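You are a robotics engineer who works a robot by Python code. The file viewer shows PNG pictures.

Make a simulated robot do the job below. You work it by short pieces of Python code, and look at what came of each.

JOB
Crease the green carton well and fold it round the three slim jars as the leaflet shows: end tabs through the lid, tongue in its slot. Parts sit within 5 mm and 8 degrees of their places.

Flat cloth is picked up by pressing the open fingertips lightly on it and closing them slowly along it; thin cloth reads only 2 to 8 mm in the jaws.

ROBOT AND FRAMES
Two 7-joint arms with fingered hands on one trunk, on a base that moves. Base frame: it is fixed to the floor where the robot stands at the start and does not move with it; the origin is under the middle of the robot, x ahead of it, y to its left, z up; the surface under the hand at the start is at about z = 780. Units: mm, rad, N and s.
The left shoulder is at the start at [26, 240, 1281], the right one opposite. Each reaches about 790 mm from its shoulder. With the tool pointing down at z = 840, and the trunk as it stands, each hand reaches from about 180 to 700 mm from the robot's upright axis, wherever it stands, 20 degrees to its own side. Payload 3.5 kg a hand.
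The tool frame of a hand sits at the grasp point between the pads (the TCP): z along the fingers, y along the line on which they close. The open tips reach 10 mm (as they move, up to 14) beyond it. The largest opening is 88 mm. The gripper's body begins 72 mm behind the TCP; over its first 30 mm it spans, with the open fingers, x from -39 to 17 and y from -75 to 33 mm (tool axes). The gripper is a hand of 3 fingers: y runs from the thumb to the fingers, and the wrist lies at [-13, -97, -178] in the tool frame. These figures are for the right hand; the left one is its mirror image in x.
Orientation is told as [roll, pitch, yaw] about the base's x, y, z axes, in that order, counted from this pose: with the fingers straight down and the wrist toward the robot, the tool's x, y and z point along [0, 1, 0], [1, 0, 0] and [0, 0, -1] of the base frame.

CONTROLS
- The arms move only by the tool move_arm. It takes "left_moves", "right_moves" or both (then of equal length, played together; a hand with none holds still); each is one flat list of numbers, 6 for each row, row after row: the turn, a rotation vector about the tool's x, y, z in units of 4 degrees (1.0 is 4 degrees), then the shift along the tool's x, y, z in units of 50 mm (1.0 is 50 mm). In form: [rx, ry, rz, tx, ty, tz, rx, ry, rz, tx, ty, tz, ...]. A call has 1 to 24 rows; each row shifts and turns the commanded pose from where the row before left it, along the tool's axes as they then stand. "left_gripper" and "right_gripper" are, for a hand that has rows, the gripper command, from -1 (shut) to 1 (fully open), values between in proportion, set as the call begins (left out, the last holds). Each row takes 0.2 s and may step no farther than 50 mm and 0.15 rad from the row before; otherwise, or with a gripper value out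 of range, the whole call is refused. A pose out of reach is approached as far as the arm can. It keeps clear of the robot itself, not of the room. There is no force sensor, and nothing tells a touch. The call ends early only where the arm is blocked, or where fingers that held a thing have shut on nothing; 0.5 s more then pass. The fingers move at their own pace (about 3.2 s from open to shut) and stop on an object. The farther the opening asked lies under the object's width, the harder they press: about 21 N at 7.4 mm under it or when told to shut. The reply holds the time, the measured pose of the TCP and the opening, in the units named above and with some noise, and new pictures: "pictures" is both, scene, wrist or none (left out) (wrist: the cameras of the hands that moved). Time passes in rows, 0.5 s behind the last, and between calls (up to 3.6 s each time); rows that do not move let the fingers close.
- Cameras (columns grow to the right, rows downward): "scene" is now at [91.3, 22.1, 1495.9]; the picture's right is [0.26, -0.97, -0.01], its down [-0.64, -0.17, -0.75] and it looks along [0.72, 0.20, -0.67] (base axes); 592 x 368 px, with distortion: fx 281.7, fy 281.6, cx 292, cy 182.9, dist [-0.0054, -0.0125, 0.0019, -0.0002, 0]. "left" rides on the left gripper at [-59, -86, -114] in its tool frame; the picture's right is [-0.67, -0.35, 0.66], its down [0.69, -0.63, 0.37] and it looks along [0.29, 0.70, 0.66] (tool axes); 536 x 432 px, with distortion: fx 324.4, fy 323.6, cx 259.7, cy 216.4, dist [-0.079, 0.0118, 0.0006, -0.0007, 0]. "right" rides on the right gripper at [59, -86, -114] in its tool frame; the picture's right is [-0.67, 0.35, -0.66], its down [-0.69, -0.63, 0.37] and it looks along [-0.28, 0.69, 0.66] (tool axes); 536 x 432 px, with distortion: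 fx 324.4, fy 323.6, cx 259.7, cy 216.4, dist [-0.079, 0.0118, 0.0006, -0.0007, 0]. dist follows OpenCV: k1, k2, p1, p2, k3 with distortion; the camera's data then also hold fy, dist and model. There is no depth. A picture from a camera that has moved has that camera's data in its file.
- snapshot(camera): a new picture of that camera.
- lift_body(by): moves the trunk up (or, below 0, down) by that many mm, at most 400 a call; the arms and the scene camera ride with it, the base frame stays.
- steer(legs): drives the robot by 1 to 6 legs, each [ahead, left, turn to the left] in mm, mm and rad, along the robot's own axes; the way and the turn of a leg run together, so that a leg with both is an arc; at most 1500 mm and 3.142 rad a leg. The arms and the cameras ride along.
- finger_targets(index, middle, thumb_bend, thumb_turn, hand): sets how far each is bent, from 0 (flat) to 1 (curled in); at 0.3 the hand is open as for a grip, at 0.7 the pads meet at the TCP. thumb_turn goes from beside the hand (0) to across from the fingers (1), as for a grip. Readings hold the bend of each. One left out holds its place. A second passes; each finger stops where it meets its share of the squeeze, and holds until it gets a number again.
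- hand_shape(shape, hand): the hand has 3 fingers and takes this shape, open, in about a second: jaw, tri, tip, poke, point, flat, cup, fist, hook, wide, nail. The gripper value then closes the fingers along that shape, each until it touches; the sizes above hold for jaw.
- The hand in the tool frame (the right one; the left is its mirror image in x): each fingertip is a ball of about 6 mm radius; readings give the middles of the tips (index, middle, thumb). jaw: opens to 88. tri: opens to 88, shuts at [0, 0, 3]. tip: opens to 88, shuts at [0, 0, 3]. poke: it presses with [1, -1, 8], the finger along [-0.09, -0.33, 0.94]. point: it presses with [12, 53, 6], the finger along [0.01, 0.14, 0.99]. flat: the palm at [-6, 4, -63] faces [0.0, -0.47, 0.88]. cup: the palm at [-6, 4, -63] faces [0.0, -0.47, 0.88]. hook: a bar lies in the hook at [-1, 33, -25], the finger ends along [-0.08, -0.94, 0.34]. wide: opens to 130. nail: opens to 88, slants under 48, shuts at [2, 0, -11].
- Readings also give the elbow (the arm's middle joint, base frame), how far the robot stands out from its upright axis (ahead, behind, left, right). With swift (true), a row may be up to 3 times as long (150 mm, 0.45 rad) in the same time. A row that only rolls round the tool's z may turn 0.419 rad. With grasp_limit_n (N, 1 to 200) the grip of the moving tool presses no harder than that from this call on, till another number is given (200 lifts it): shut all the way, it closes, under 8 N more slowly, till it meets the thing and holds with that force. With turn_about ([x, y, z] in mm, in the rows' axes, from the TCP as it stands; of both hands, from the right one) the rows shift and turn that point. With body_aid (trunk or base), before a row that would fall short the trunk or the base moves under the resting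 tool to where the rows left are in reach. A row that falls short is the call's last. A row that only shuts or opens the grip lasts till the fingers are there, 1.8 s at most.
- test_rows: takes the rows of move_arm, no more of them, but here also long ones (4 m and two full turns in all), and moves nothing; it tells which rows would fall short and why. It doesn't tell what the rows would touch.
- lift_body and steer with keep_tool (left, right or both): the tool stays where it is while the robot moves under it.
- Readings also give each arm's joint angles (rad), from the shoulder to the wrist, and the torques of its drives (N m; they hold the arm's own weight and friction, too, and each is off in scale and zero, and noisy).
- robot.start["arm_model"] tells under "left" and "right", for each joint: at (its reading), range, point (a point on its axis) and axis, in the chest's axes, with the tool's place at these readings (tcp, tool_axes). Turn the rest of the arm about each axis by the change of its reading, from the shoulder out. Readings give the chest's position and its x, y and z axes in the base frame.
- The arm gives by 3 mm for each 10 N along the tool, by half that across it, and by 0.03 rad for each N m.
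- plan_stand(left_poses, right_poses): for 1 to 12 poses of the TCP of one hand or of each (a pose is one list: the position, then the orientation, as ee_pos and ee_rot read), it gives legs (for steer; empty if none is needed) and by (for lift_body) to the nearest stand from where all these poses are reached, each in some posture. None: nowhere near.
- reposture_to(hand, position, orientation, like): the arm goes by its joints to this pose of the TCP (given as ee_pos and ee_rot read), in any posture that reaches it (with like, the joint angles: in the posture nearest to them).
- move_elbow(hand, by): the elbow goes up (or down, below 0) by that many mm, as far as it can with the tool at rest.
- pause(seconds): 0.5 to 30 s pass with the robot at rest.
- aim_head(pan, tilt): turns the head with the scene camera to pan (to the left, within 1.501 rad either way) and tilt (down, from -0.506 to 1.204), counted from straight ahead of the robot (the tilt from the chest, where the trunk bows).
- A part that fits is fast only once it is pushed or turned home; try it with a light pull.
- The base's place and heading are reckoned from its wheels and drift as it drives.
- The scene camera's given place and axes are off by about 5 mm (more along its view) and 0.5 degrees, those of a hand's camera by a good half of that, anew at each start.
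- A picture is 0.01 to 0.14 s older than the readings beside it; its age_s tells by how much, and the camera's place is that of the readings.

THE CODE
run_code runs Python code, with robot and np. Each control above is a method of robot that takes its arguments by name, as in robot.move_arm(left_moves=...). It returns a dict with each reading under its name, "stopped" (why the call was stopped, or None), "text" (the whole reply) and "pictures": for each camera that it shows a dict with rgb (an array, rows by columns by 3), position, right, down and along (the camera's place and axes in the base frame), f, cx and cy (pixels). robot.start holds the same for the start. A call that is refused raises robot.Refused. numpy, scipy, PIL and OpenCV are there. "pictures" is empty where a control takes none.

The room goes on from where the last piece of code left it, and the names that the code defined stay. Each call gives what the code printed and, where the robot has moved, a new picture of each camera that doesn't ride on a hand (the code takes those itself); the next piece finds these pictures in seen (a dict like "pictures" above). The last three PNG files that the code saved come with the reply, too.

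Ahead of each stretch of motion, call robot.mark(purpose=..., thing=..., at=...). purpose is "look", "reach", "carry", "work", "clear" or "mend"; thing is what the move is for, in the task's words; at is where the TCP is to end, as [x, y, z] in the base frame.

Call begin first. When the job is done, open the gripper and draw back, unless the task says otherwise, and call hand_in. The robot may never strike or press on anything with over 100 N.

Request:
begin()

```text
The code runs in /workdir/runs/start0.
time_s: 0.0
left_ee_pos: [387.0, 117.5, 1065.8]
left_ee_rot: [-0.001, 0.002, 0.001]
left_opening: 88.0
left_shape: jaw
left_bend: [0.3, 0.3, 0.3, 0.97]
left_fingertips: [[-4.5, 49.7, 1.0], [9.3, 49.9, 3.6], [-0.5, -50.1, 1.4]]
left_joint angles: [0.394, -0.009, -0.305, 2.325, 1.114, -2.845, 1.597]
left_joint torques: [10.74, -1.48, -0.07, 2.33, -0.01, 0.0, -0.01]
left_elbow: [152.0, 216.8, 1010.8]
right_ee_pos: [419.1, -271.6, 1037.4]
right_ee_rot: [-0.001, 0.001, 0.0]
right_opening: 87.3
right_shape: jaw
right_bend: [0.3, 0.3, 0.3, 0.97]
right_fingertips: [[5.4, 48.9, 2.4], [-8.5, 50.0, 2.9], [0.4, -50.2, 1.3]]
right_joint angles: [0.281, 0.255, 0.12, 2.248, 1.124, -2.353, 1.005]
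right_joint torques: [7.63, 2.89, 1.48, 3.61, -0.01, 0.24, -0.01]
right_elbow: [126.2, -313.1, 1006.7]
trunk travel left (down, up): [-355.0, 100.0]
robot x, y, heading: [-1.2, 1.7, 0.003]
stands out: [483.0, 230.0, 299.0, 371.0]
chest position: [-19.6, 0.3, 1280.4]
chest axes: [[0.9996, 0.0, -0.0295], [0.0, 1.0, 0.0005], [0.0295, -0.0005, 0.9996]]
head pan, tilt: [0.265, 0.702]
at 0 s; pictures: scene
```

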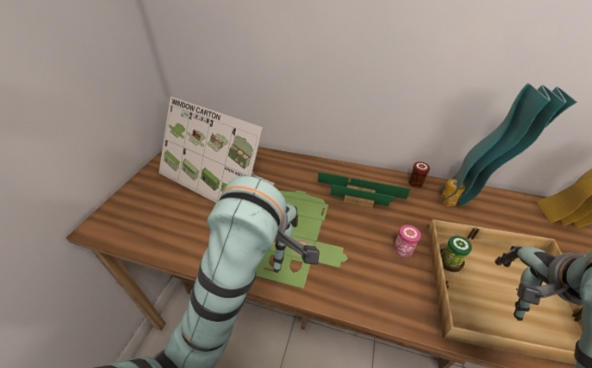

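```python
import numpy as np, cv2
from PIL import Image
print(robot.start.keys())
print(robot.start['arm_model'])
def save(p,name,scale=2,crop=None):
    im=Image.fromarray(p['rgb'])
    if crop: im=im.crop(crop)
    im=im.resize((int(im.width*scale),int(im.height*scale)),Image.BICUBIC)
    im.save(name)
S={}
for c in ['scene','left','right']:
    r=robot.snapshot(camera=c)
    p=r['pictures'][c]
    S[c]=p
    print({k:v for k,v in p.items() if k!='rgb'})
    save(p,c+'.png',2.5)
```

```text
dict_keys(['stopped', 'text', 'time_s', 'left_ee_pos', 'left_ee_rot', 'left_opening', 'left_shape', 'left_bend', 'left_fingertips', 'left_joint angles', 'left_joint torques', 'left_elbow', 'right_ee_pos', 'right_ee_rot', 'right_opening', 'right_shape', 'right_bend', 'right_fingertips', 'right_joint angles', 'right_joint torques', 'right_elbow', 'trunk travel left (down, up)', 'robot x, y, heading', 'stands out', 'chest position', 'chest axes', 'head pan, tilt', 'pictures', 'arm_model'])
{'left': {'at': [0.39532, -0.0096, -0.30561, 2.32478, 1.11282, -2.84454, 1.59698], 'range': [[-1.15192, 2.96706], [-0.40143, 2.56563], [-2.56563, 2.56563], [0.03491, 2.51327], [-2.86234, 2.86234], [-2.86234, 2.86234], [-3.00197, 3.00197]], 'point': [[38.0, 173.7, 1.1], [45.7, 240.6, 2.5], [79.0, 237.8, -81.4], [181.0, 219.3, -267.3], [238.6, 185.4, -198.5], [309.3, 132.0, -25.5], [343.7, 131.9, -68.4]], 'axis': [[0.0004, -0.9555, -0.295], [0.9223, -0.1136, 0.3693], [-0.3681, 0.0317, 0.9292], [-0.3894, -0.9128, -0.1231], [-0.3635, 0.2751, -0.89], [-0.9882, 0.0226, -0.1514], [-0.6256, 0.0004, 0.7801]], 'slides': [False, False, False, False, False, False, False], 'tcp': [411.5, 119.2, -200.3], 'tool_axes': [[0.0, 1.0, -0.0005], [0.9996, 0.0, 0.0301], [0.0301, -0.0005, -0.9995]]}, 'right': {'at': [0.28135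, 0.25395, 0.11956, 2.24798, 1.12417, -2.35288, 1.00618], 'range': [[-1.15192, 2.96706], [-0.40143, 2.56563], [-2.56563, 2.56563], [0.03491, 2.51327], [-2.86234, 2.86234], [-2.86234, 2.86234], [-3.00197, 3.00197]], 'point': [[38.0, -172.3, 1.2], [43.6, -239.5, 2.0], [68.7, -261.2, -82.0], [155.1, -312.8, -269.5], [230.7, -307.4, -210.7], [341.5, -283.3, -52.8], [375.8, -283.3, -95.7]], 'axis': [[-0.0005, -0.9552, 0.296], [-0.9603, -0.0822, -0.2666], [0.2787, -0.2402, -0.9299], [-0.1023, -0.9701, 0.2199], [0.5696, 0.1241, 0.8125], [0.8835, -0.4636, 0.067], [0.625, -0.0005, -0.7806]], 'slides': [False, False, False, False, False, False, False], 'tcp': [443.5, -270.7, -227.7], 'tool_axes': [[0.0002, 1.0, -0.0004], [0.9996, -0.0002, 0.0294], [0.0294, -0.0004, -0.9996]]}}
{'position': array([  91.3,   22.1, 1495.9]), 'right': array([ 0.2615, -0.9652, -0.0082]), 'down': array([-0.6447, -0.1683, -0.7457]), 'along': array([ 0.7184,  0.2003, -0.6662]), 'f': 281.7, 'cx': 292.0, 'cy': 182.9, 'fy': 281.6, 'dist': array([-0.0054, -0.0125,  0.0019, -0.0002,  0.    ]), 'model': 'radial', 'age_s': 0.018}
{'position': array([ 301.1,   59.1, 1180.9]), 'right': array([-0.3506, -0.6691, -0.6553]), 'down': array([-0.6299,  0.6862, -0.3637]), 'along': array([ 0.6931,  0.2852, -0.6621]), 'f': 324.4, 'cx': 259.7, 'cy': 216.4, 'fy': 323.6, 'dist': array([-0.079 ,  0.0118,  0.0006, -0.0007,  0.    ]), 'model': 'radial', 'age_s': 0.045}
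{'position': array([ 332.5, -214.3, 1152.6]), 'right': array([ 0.3505, -0.671 ,  0.6534]), 'down': array([-0.63  , -0.6852, -0.3656]), 'along': array([ 0.693 , -0.2835, -0.6628]), 'f': 324.4, 'cx': 259.7, 'cy': 216.4, 'fy': 323.6, 'dist': array([-0.079 ,  0.0118,  0.0006, -0.0007,  0.    ]), 'model': 'radial', 'age_s': 0.028}
at 0 s; pictures: scene.png, left.png, right.png
```

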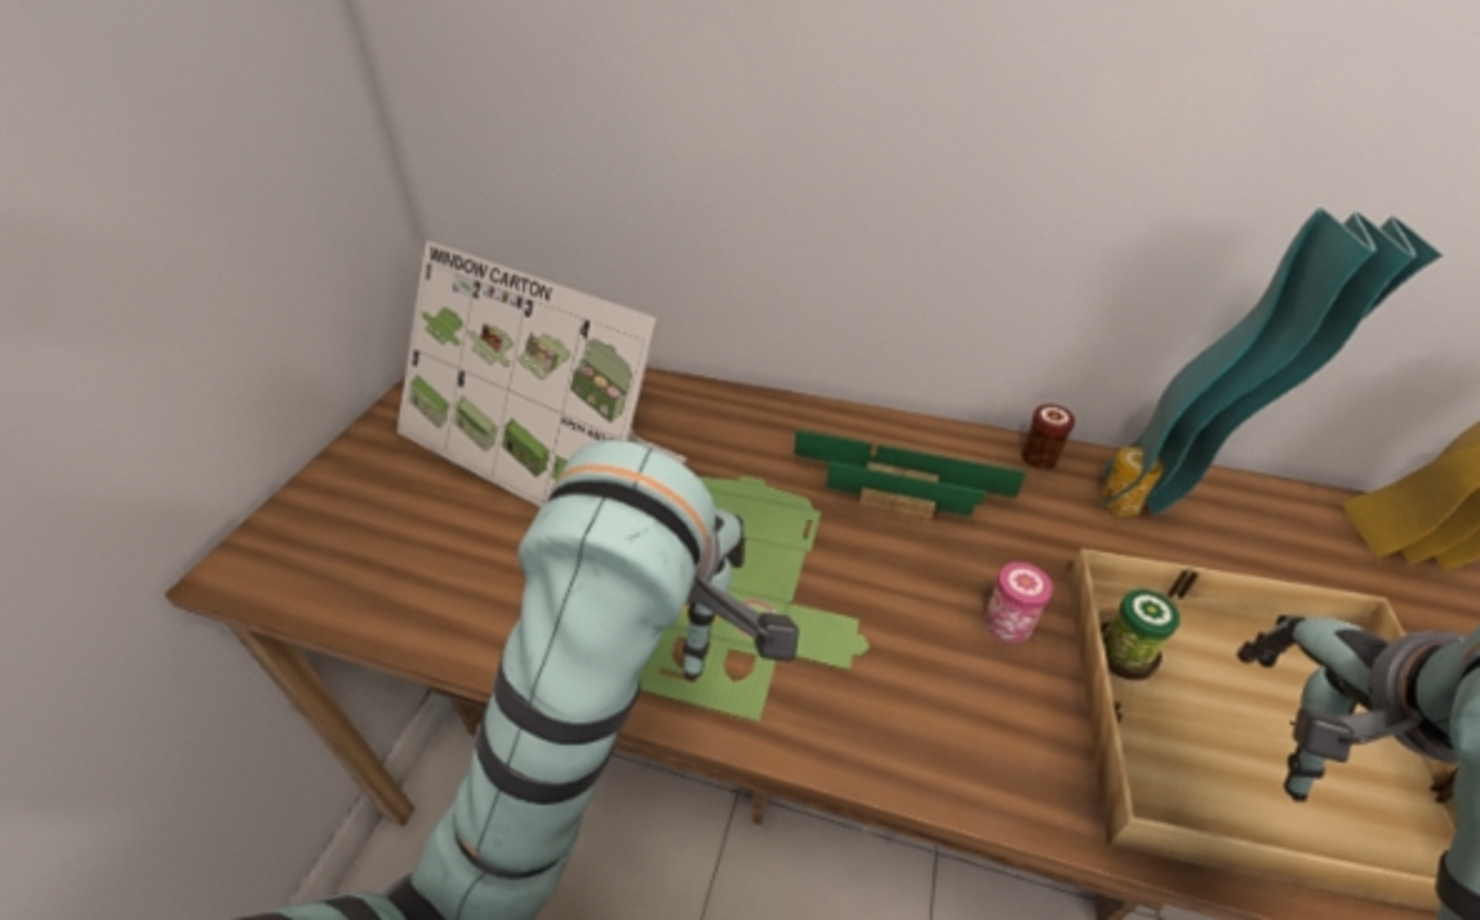

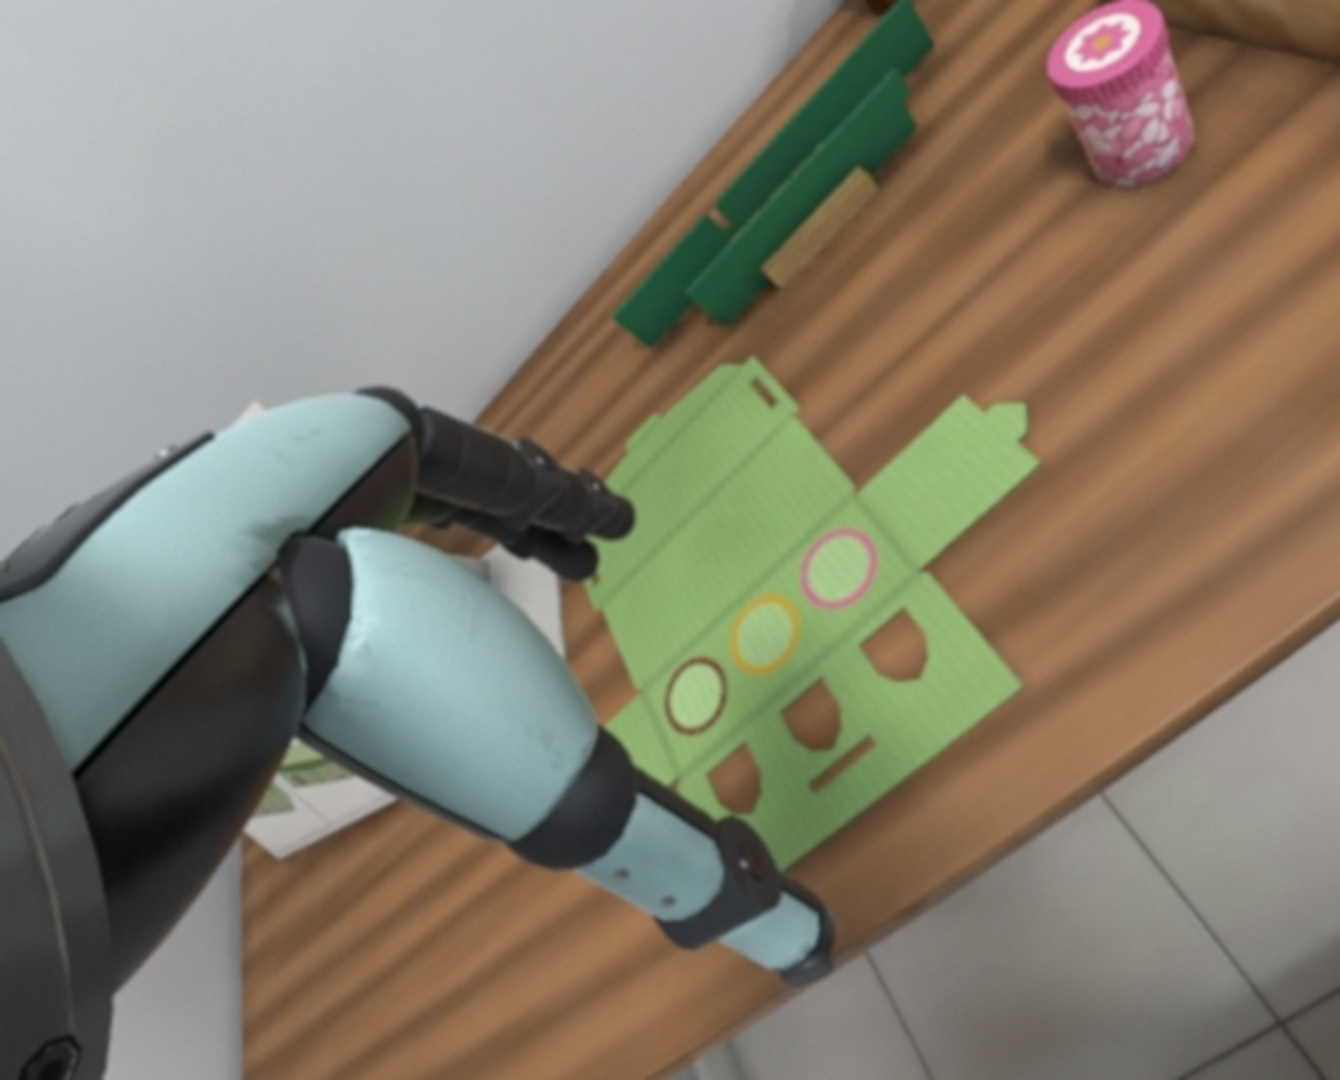

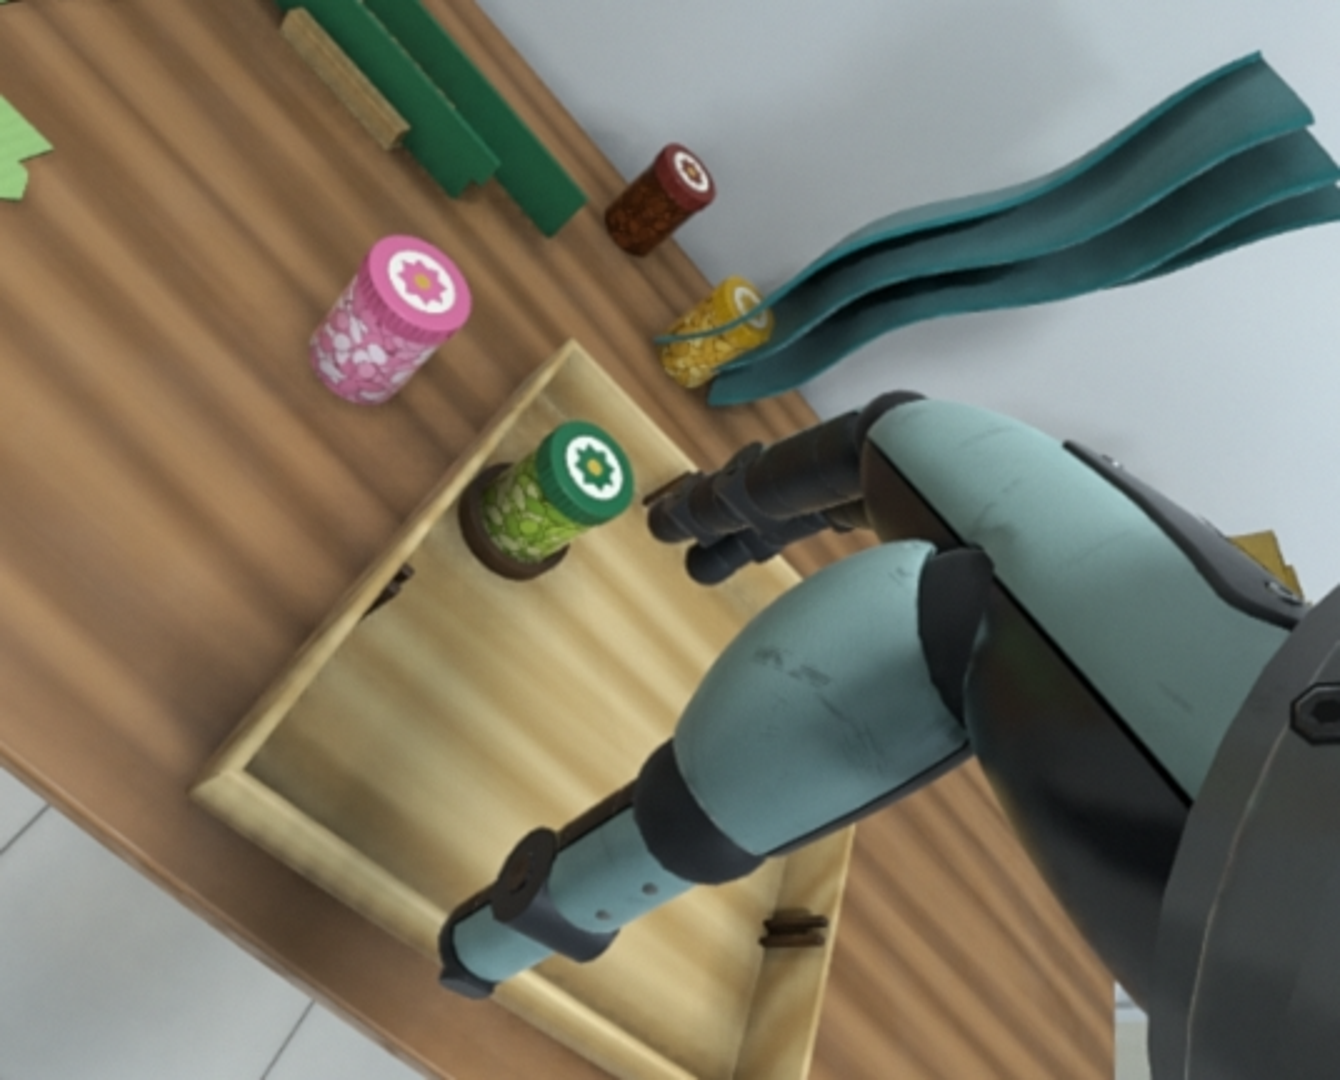

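```python
from scipy.spatial.transform import Rotation as Rot
def K(p): return np.array([[p['f'],0,p['cx']],[0,p.get('fy',p['f']),p['cy']],[0,0,1.]])
def camR(p):
    M=np.array([p['right'],p['down'],p['along']]).T
    u,s,vt=np.linalg.svd(M); return u@vt
def ray(p,u,v):
    n=cv2.undistortPoints(np.array([[[u,v]]],float),K(p),np.array(p['dist'],float))[0,0]
    d=camR(p)@np.array([n[0],n[1],1.]); return d/np.linalg.norm(d)
def onz(p,u,v,z):
    d=ray(p,u,v); o=np.array(p['position']); return o+d*(z-o[2])/d[2]
def proj(p,P):
    P=np.atleast_2d(np.array(P,float)); c=(P-p['position'])@camR(p)
    x=c[:,0]/c[:,2]; y=c[:,1]/c[:,2]; k1,k2,p1,p2,k3=p['dist']
    r2=x*x+y*y; f=1+k1*r2+k2*r2**2+k3*r2**3
    xd=x*f+2*p1*x*y+p2*(r2+2*x*x); yd=y*f+p1*(r2+2*y*y)+2*p2*x*y
    o=np.stack([p['f']*xd+p['cx'],p.get('fy',p['f'])*yd+p['cy']],1)
    o[(c[:,2]<=0)|(r2>3.0)]=-1e4
    return o
def tri(obs):
    A=np.zeros((3,3));b=np.zeros(3)
    for p,u,v in obs:
        d=ray(p,u,v);M=np.eye(3)-np.outer(d,d);A+=M;b+=M@p['position']
    X=np.linalg.solve(A,b)
    return X,[round(float(np.linalg.norm(np.cross(X-p['position'],ray(p,u,v)))),2) for p,u,v in obs]
def ortho(p,x0,x1,y0,y1,z,s=3,grid=20):
    xs=np.arange(x1,x0,-1/s); ys=np.arange(y1,y0,-1/s)
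    X,Y=np.meshgrid(xs,ys,indexing='ij')
    uv=proj(p,np.stack([X.ravel(),Y.ravel(),np.full(X.size,z)],1)).astype(np.float32)
    im=cv2.remap(p['rgb'],uv[:,0].reshape(X.shape),uv[:,1].reshape(X.shape),cv2.INTER_CUBIC)
    im=np.ascontiguousarray(im)
    if grid:
        for x in range(int(np.ceil(x0/grid)*grid),int(x1),grid):
            r=int(round((x1-x)*s)); cv2.putText(im,str(x),(0,r+4),0,0.4,(255,255,255),1)
            for y in range(int(np.ceil(y0/grid)*grid),int(y1),grid):
                c=int(round((y1-y)*s)); cv2.drawMarker(im,(c,r),(0,0,255),cv2.MARKER_CROSS,5,1)
        for y in range(int(np.ceil(y0/grid)*grid),int(y1),grid):
            c=int(round((y1-y)*s)); cv2.putText(im,str(y),(c-12,10),0,0.4,(255,255,255),1)
    return im
def avgsnap(cam,n=8):
    acc=None
    for i in range(n):
        p=robot.snapshot(camera=cam)['pictures'][cam]
        acc=p['rgb'].astype(float) if acc is None else acc+p['rgb']
    p=dict(p); p['rgb']=np.clip(acc/n+.5,0,255).astype(np.uint8); return p
S0={c:avgsnap(c,6) for c in ['scene','left','right']}
save(S0['scene'],'a.png',9,(150,85,275,210))
Image.fromarray(ortho(S0['left'],300,800,-150,400,780,2.4)).save('b.png')
Image.fromarray(ortho(S0['scene'],250,900,-600,700,780,1.3,50)).save('c.png')
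print(robot.snapshot(camera='scene')['text'])
```

```text
taken
at 0 s; pictures: a.png, b.png, c.png
```

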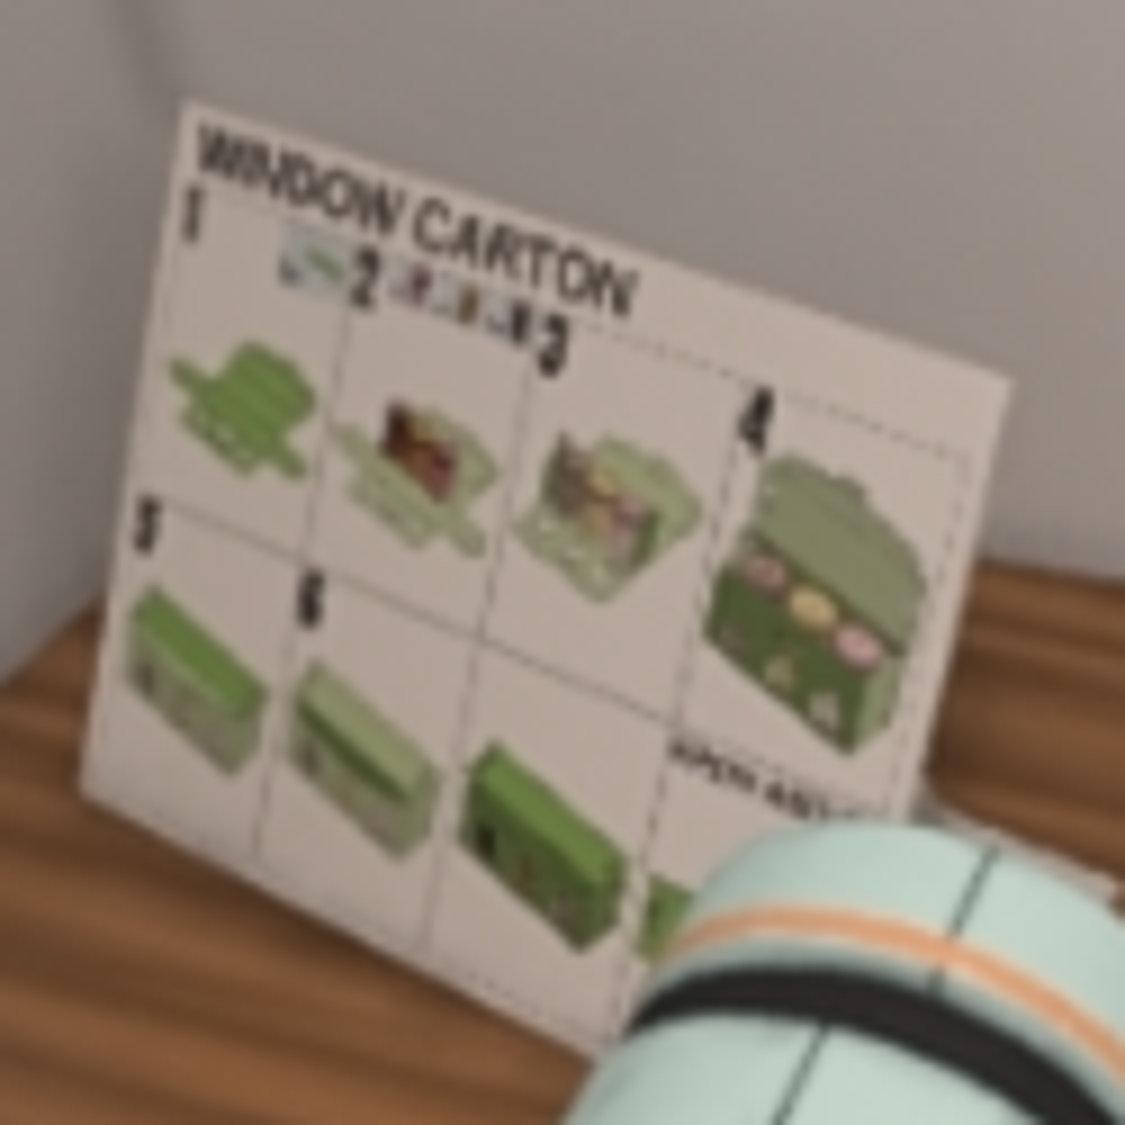

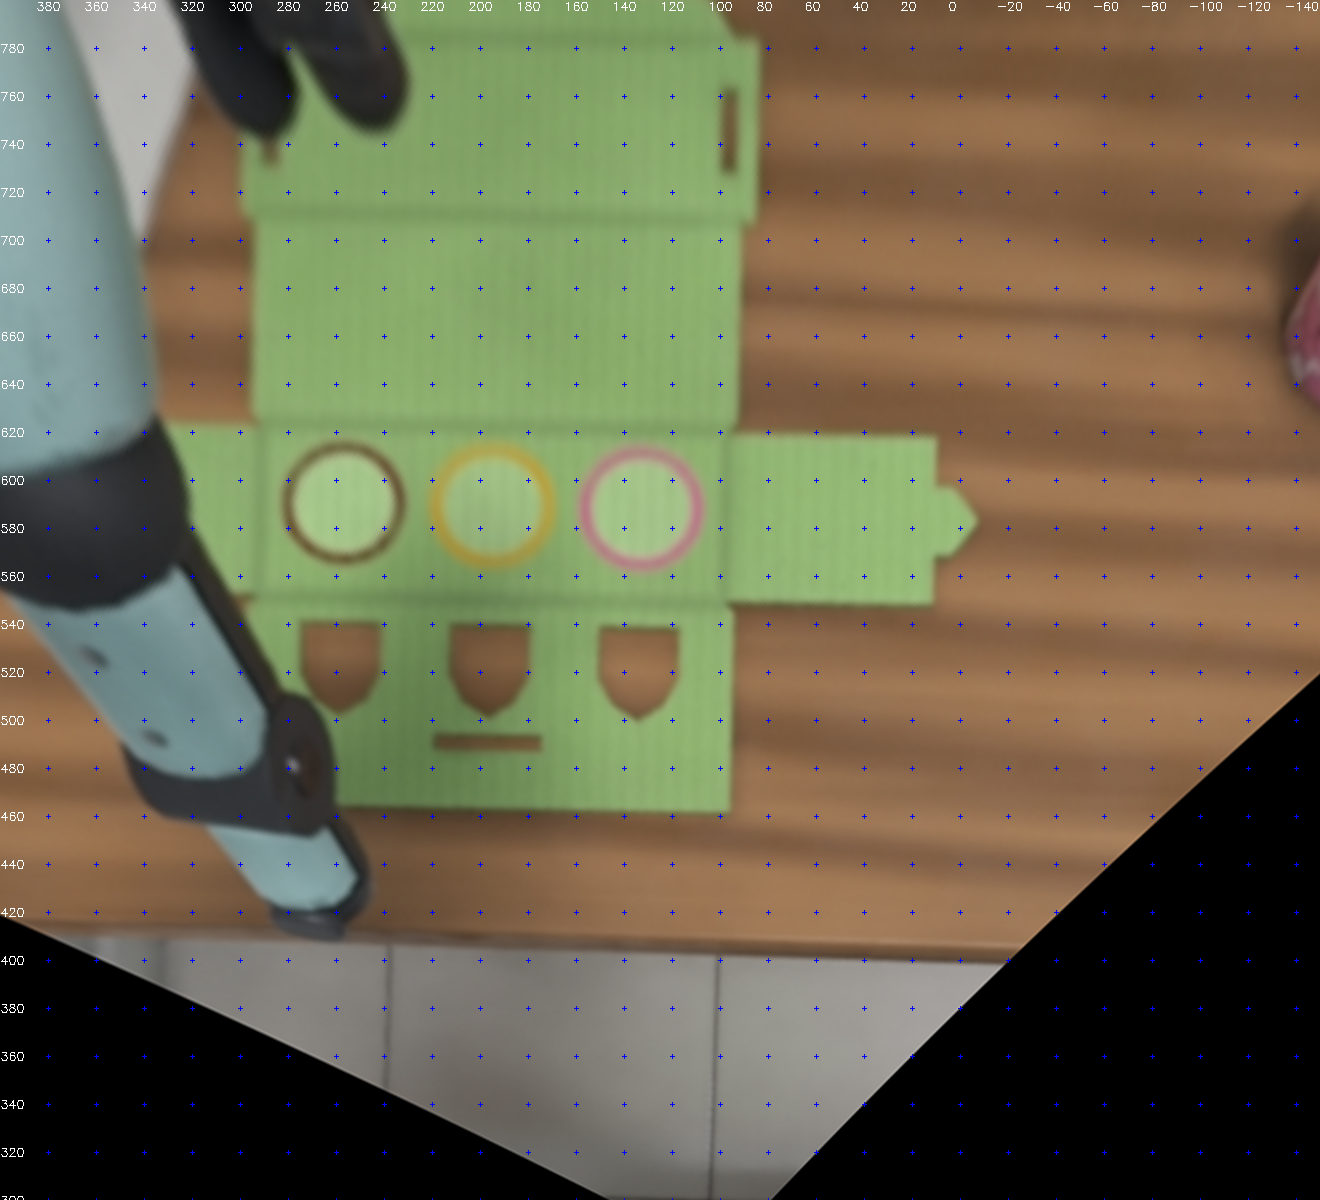

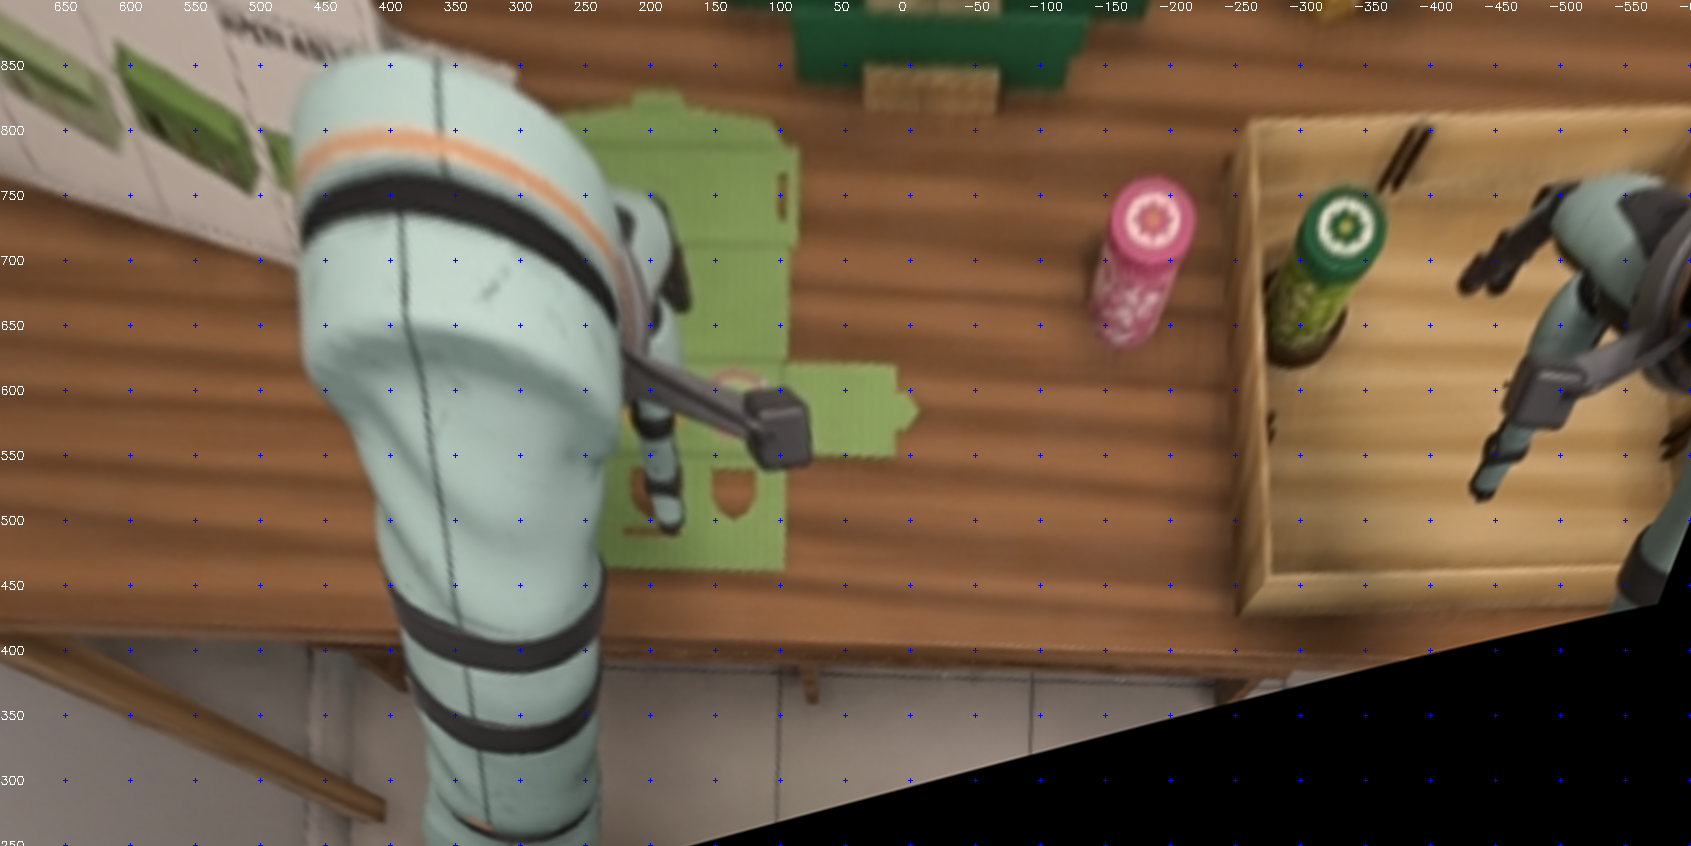

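```python
def zoom(p,name,box,s,step=10,marks=None):
    x0,y0,x1,y1=box
    M=np.array([[s,0,-x0*s],[0,s,-y0*s]],float)
    im=cv2.warpAffine(p['rgb'],M,(int((x1-x0)*s),int((y1-y0)*s)),flags=cv2.INTER_CUBIC)
    if step:
        for u in range(int(np.ceil(x0/step)*step),int(x1),step):
            cv2.putText(im,str(u),(int((u-x0)*s)-12,12),0,0.45,(255,255,0),1)
            for v in range(int(np.ceil(y0/step)*step),int(y1),step):
                cv2.drawMarker(im,(int((u-x0)*s),int((v-y0)*s)),(0,0,255),cv2.MARKER_CROSS,5,1)
        for v in range(int(np.ceil(y0/step)*step),int(y1),step):
            cv2.putText(im,str(v),(0,int((v-y0)*s)+4),0,0.45,(255,255,0),1)
    if marks is not None:
        for L in marks:
            uv=proj(p,L)
            if (uv<-9000).any(): continue
            uv=(uv-[x0,y0])*s
            if len(uv)==1: cv2.drawMarker(im,tuple(int(a) for a in uv[0]),(255,0,0),cv2.MARKER_CROSS,9,1)
            else: cv2.polylines(im,[np.round(uv*8).astype(np.int32)],False,(255,0,0),1,cv2.LINE_AA,3)
    if name: Image.fromarray(im).save(name)
    return im
zoom(S0['scene'],'a.png',(380,70,592,280),6)
zoom(S0['right'],'b.png',(110,40,360,200),6)
zoom(S0['left'],'c.png',(220,120,430,360),5)
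```

```text
at 0 s; pictures: a.png, b.png, c.png
```

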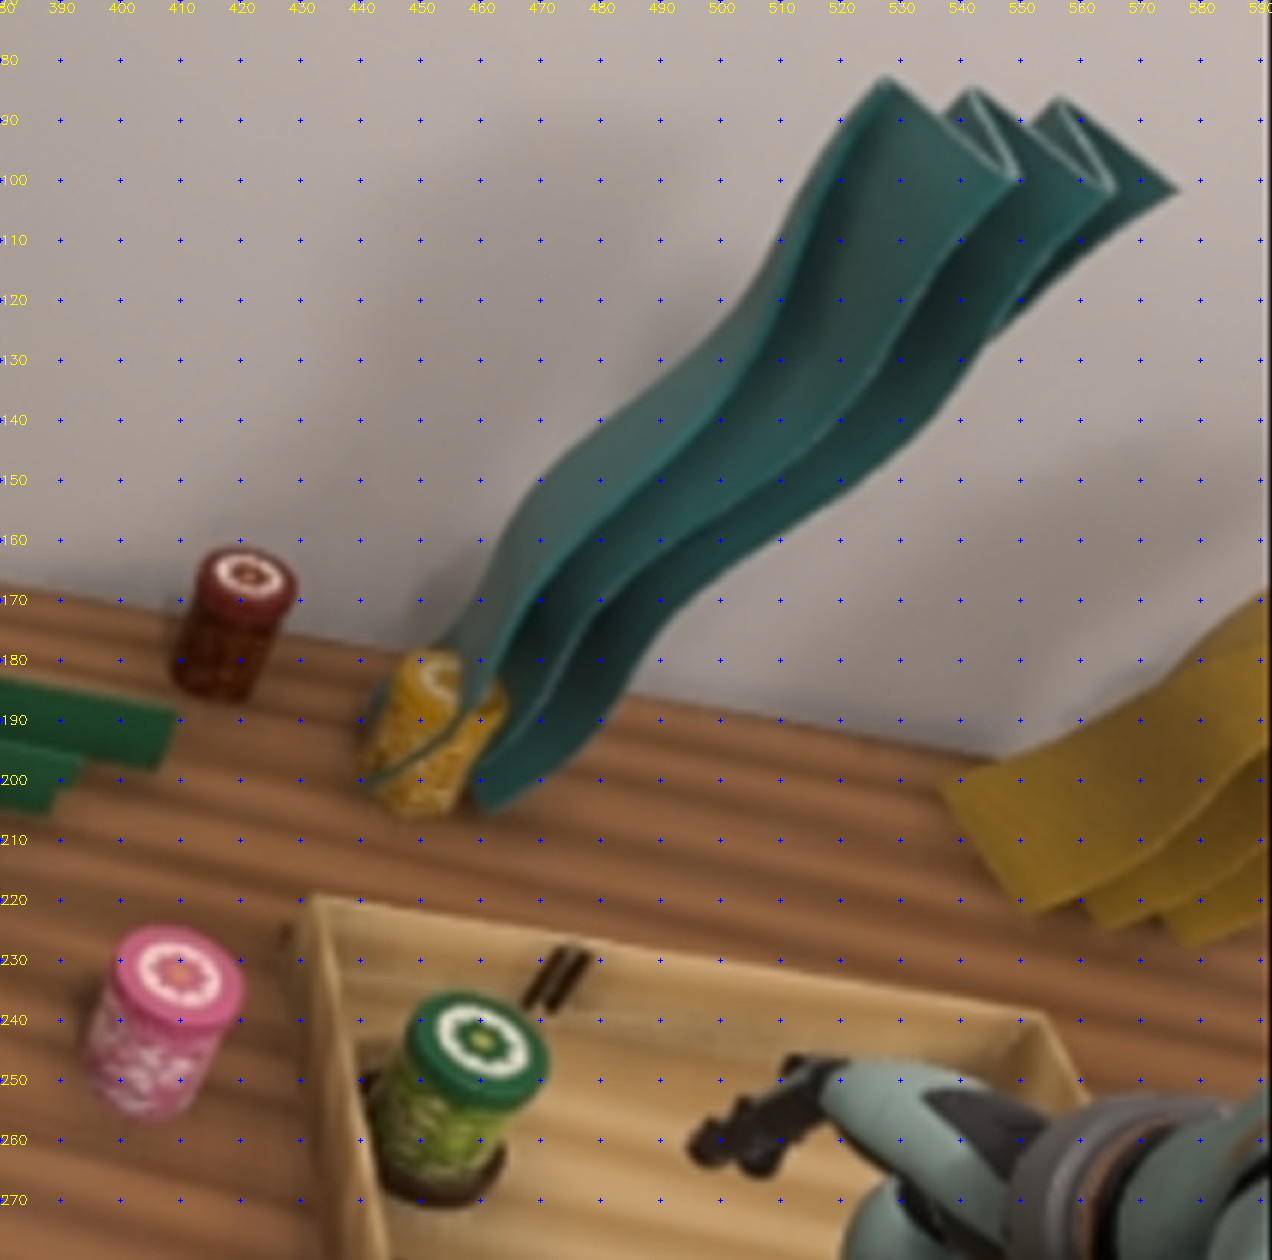

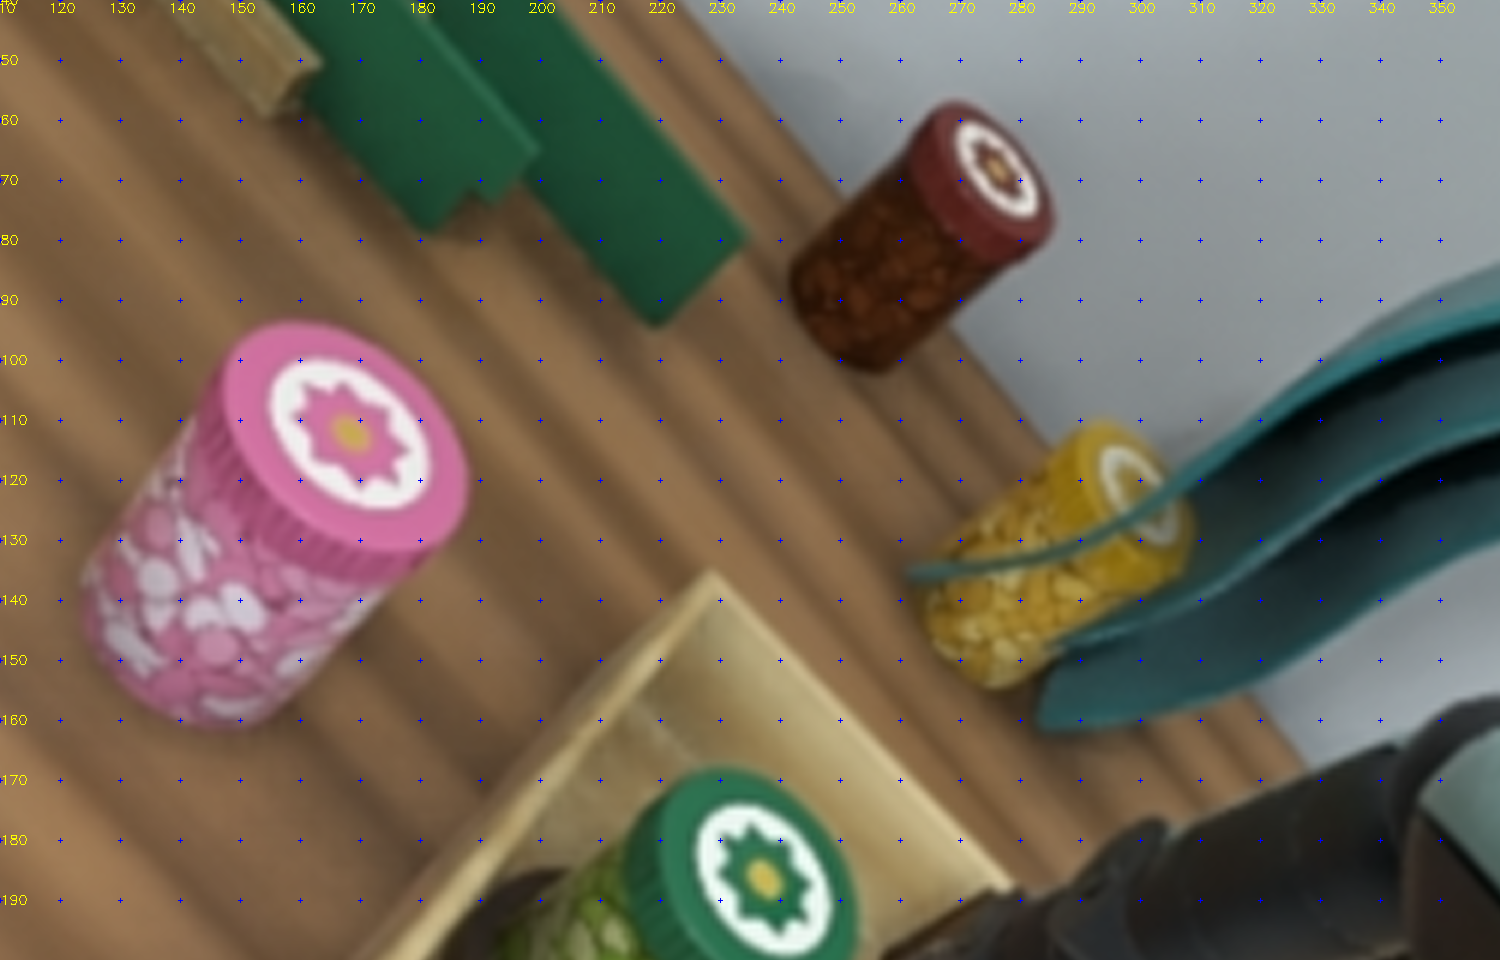

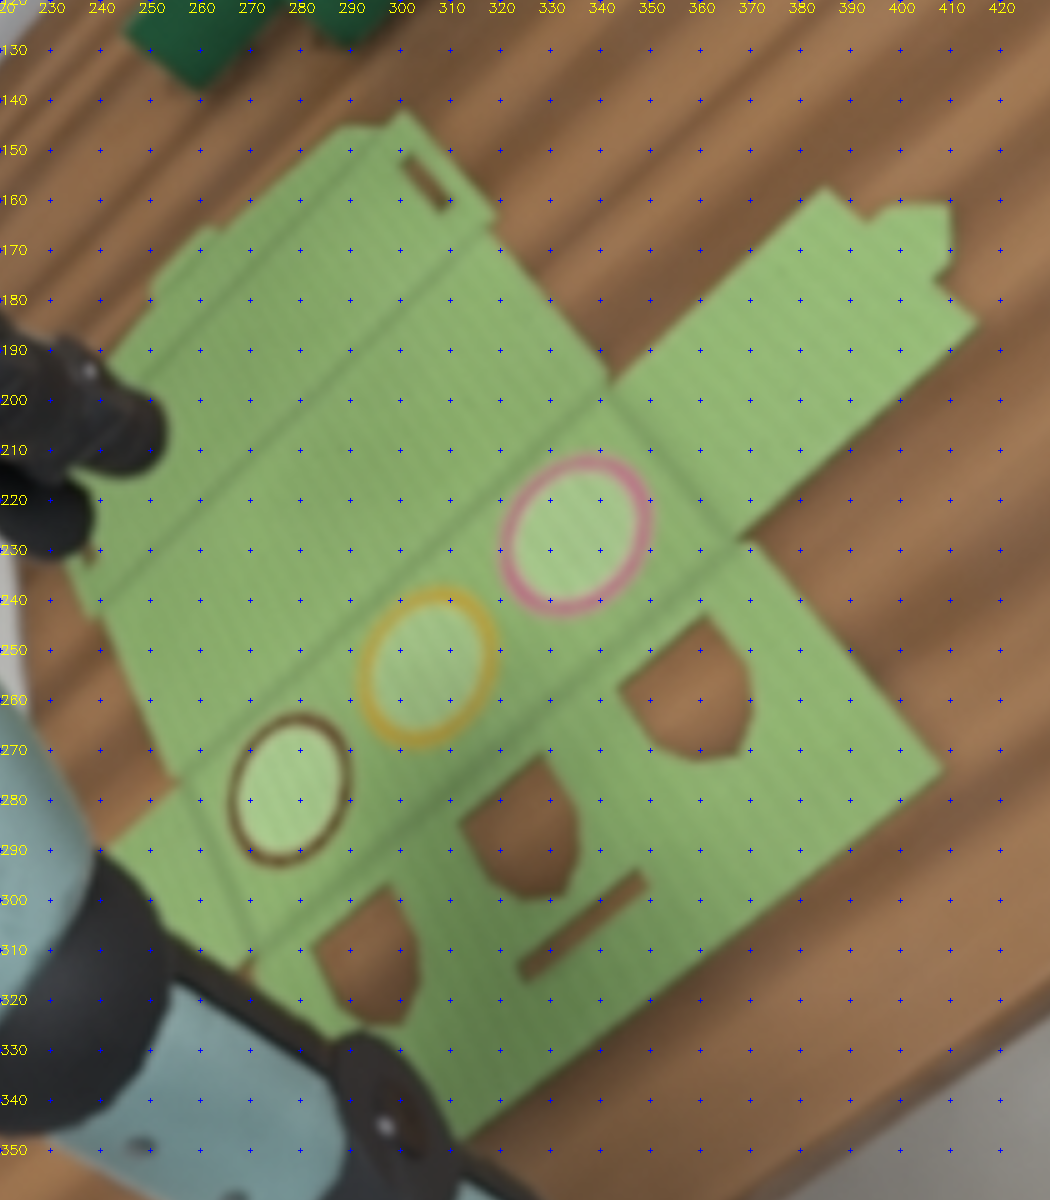

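```python
sc,lf,rt=S0['scene'],S0['left'],S0['right']
print('pink',tri([(sc,409.8,232.2),(rt,168.3,112),(lf,440.5,16.8)]))
print('red',tri([(sc,421.3,165.7),(rt,276.2,68.2)]))
print('yellow',tri([(sc,455.3,184),(rt,299.8,122.3)]))
print('green',tri([(sc,460.2,243.3),(rt,237.2,186.5)]))
print('tray corner',tri([(sc,432.5,219.3),(rt,228.5,135)]))
print('teal top',tri([(sc,527.5,83),(rt,503.5,21)]))
print('teal foot',tri([(sc,440.5,202),(rt,261.5,135.5)]),tri([(sc,461,205.5),(rt,283.5,161.5)]))
print('tab',tri([(sc,347.5,258),(lf,410,160.7),(rt,8.5,79.5)]))
print('divider',tri([(sc,409.3,188.3),(rt,234.8,79.7)]),tri([(sc,394,196.5),(rt,200,65)]),tri([(sc,318,172),(lf,244.5,126.5)]))
for n,(u,v) in dict(leafBL=(159,173),tablefar=(400,170),tablefarR=(540,196),tableNL=(66,238)).items(): print(n,onz(sc,u,v,780))
print('leaf BR',onz(lf,112,342,780), onz(lf,222,228,780))
for nm,(lp,rp) in dict(carton=([[590,380,800,0,0,0],[460,200,800,0,0,0],[830,200,800,0,0,0]],[[590,0,800,0,0,0],[460,200,800,0,0,0],[830,200,800,0,0,0]]),).items():
    print(robot.plan_stand(left_poses=lp,right_poses=rp))
print(robot.plan_stand(right_poses=[[1000,-220,840,0,-0.7,0],[920,-330,840,0,-0.9,0]]))
Image.fromarray(ortho(lf,440,860,-30,400,781,3)).save('b.png')
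```

```text
pink (array([ 655.84305198, -161.73299909,  860.49099957]), [2.69, 2.49, 0.2])
red (array([ 990.63144344, -215.30921162,  854.56065344]), [2.65, 2.65])
yellow (array([ 918.9785724 , -321.45771266,  852.39729502]), [2.0, 2.0])
green (array([ 648.13615079, -290.61067838,  863.62160339]), [3.14, 3.14])
tray corner (array([ 750.71208909, -238.72081247,  832.25854373]), [2.98, 2.98])
teal top (array([ 949.78629141, -385.03173351, 1200.51261341]), [1.33, 1.33])
teal foot (array([ 887.09539534, -290.83022373,  787.00564075]), [3.22, 3.22]) (array([ 905.72823569, -366.03754009,  771.5026966 ]), [2.7, 2.7])
tab (array([581.10803525,  -7.09173574, 782.40802581]), [2.31, 0.5, 2.17])
divider (array([ 890.79440993, -178.31129729,  822.79740393]), [2.38, 2.38]) (array([ 826.71720552, -125.27966841,  830.00711052]), [2.46, 2.46]) (array([903.0016926 , 145.24720335, 821.08865651]), [1.32, 1.32])
leafBL [786.84950771 768.40860518 780.        ]
tablefar [1047.99915285 -161.15445274  780.        ]
tablefarR [1024.34376684 -653.75043081  780.        ]
tableNL [429.26675925 864.60520419 780.        ]
leaf BR [786.29811638 757.19495812 780.        ] [777.20029371 318.60757766 780.        ]
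{'stopped': None, 'text': 'legs: [[225.0, 225.0, 0.0]]\nby: -100.0', 'legs': [[225.0, 225.0, 0.0]], 'by': -100.0, 'pictures': {}}
{'stopped': None, 'text': 'legs: [[225.0, 0.0, 0.0]]\nby: -300.0', 'legs': [[225.0, 0.0, 0.0]], 'by': -300.0, 'pictures': {}}
at 0 s; pictures: scene, b.png
```

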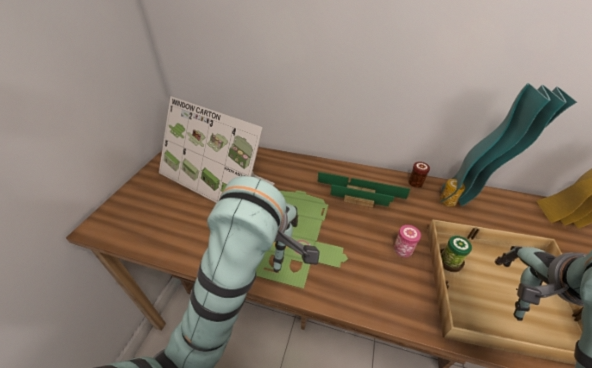

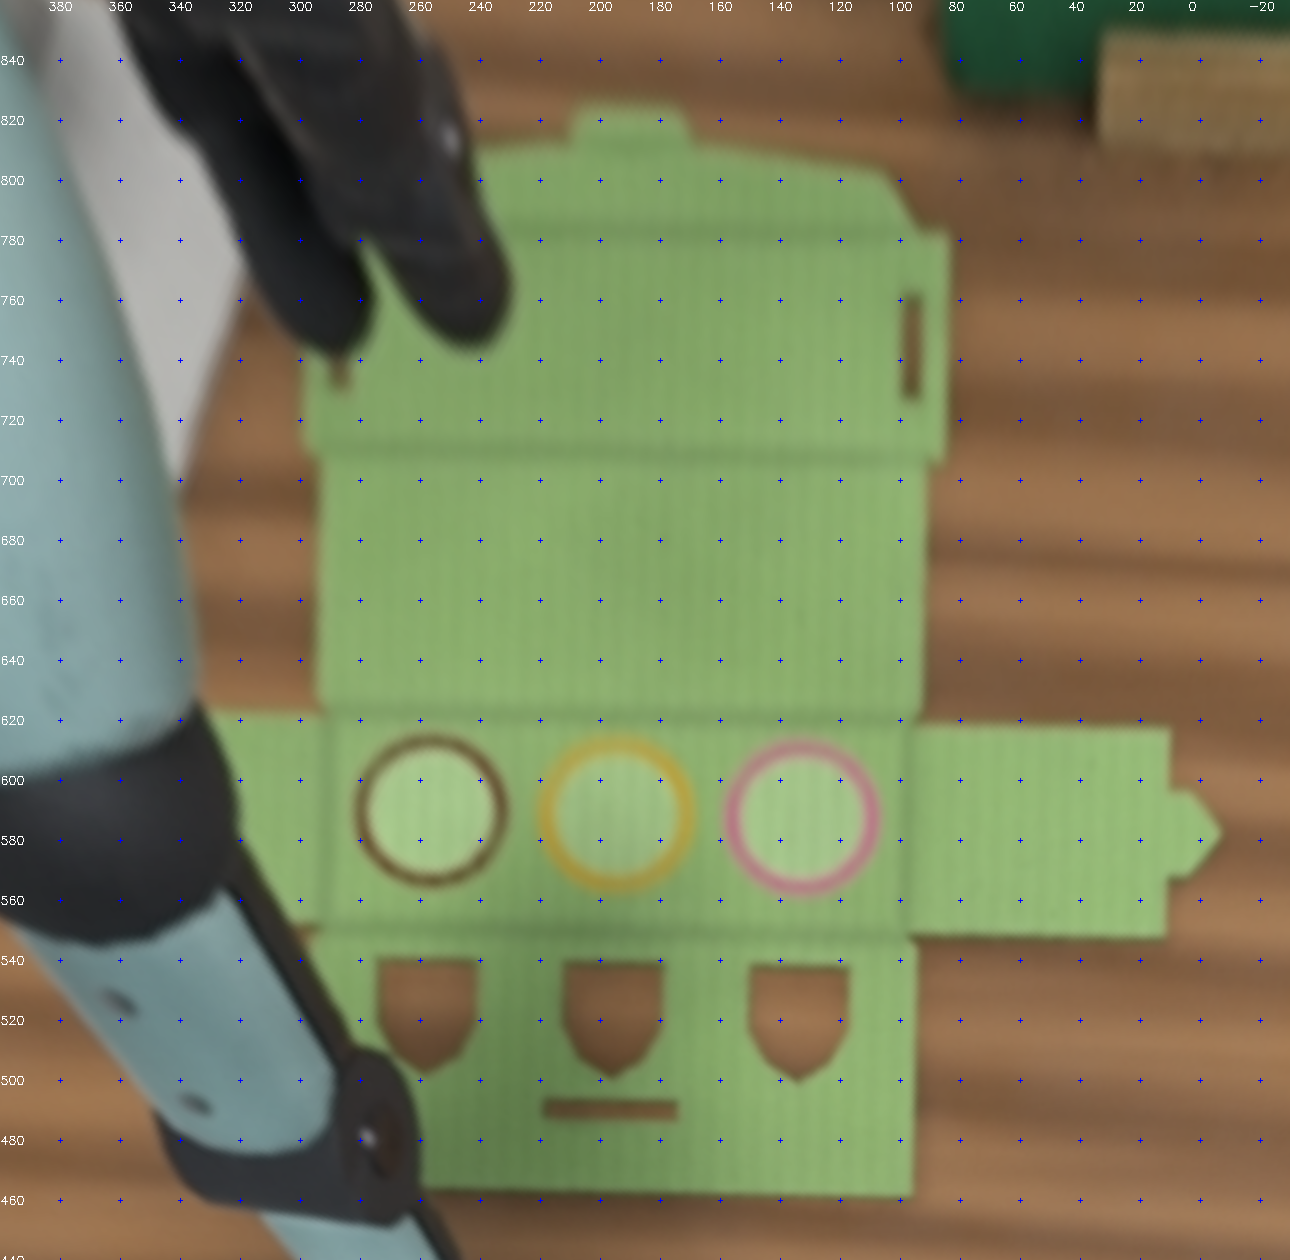

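```python
robot.mark(purpose='look',thing='green carton',at=[387,117,1066])
r=robot.aim_head(pan=0.0,tilt=1.05)
print(r['text'])
save(r['pictures']['scene'],'a.png',2.5)
```

```text
time_s: 1.2
left_ee_pos: [386.9, 117.7, 1065.3]
left_ee_rot: [0.001, 0.002, 0.001]
left_opening: 88.0
left_shape: jaw
left_bend: [0.3, 0.3, 0.3, 0.97]
left_fingertips: [[-4.5, 49.7, 1.0], [9.3, 49.9, 3.6], [-0.5, -50.1, 1.4]]
left_joint angles: [0.394, -0.009, -0.305, 2.325, 1.114, -2.843, 1.597]
left_joint torques: [10.37, -1.39, 0.22, 2.34, -0.02, 0.02, 0.0]
left_elbow: [152.0, 216.8, 1010.8]
right_ee_pos: [418.9, -271.4, 1037.8]
right_ee_rot: [0.001, 0.001, 0.0]
right_opening: 87.8
right_shape: jaw
right_bend: [0.3, 0.3, 0.3, 0.97]
right_fingertips: [[5.4, 48.9, 2.4], [-8.5, 50.0, 2.9], [0.4, -50.2, 1.3]]
right_joint angles: [0.283, 0.253, 0.12, 2.248, 1.127, -2.358, 1.009]
right_joint torques: [7.51, 3.0, 1.33, 3.31, -0.02, 0.21, -0.03]
right_elbow: [127.9, -314.1, 1007.1]
trunk travel left (down, up): [-355.0, 100.0]
robot x, y, heading: [-1.2, 1.7, 0.003]
stands out: [482.0, 230.0, 299.0, 371.0]
chest position: [-19.6, 0.3, 1280.4]
chest axes: [[0.9996, 0.0, -0.0295], [0.0, 1.0, 0.0005], [0.0295, -0.0005, 0.9996]]
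head pan, tilt: [0.002, 1.051]
at 1 s; pictures: scene, a.png
```

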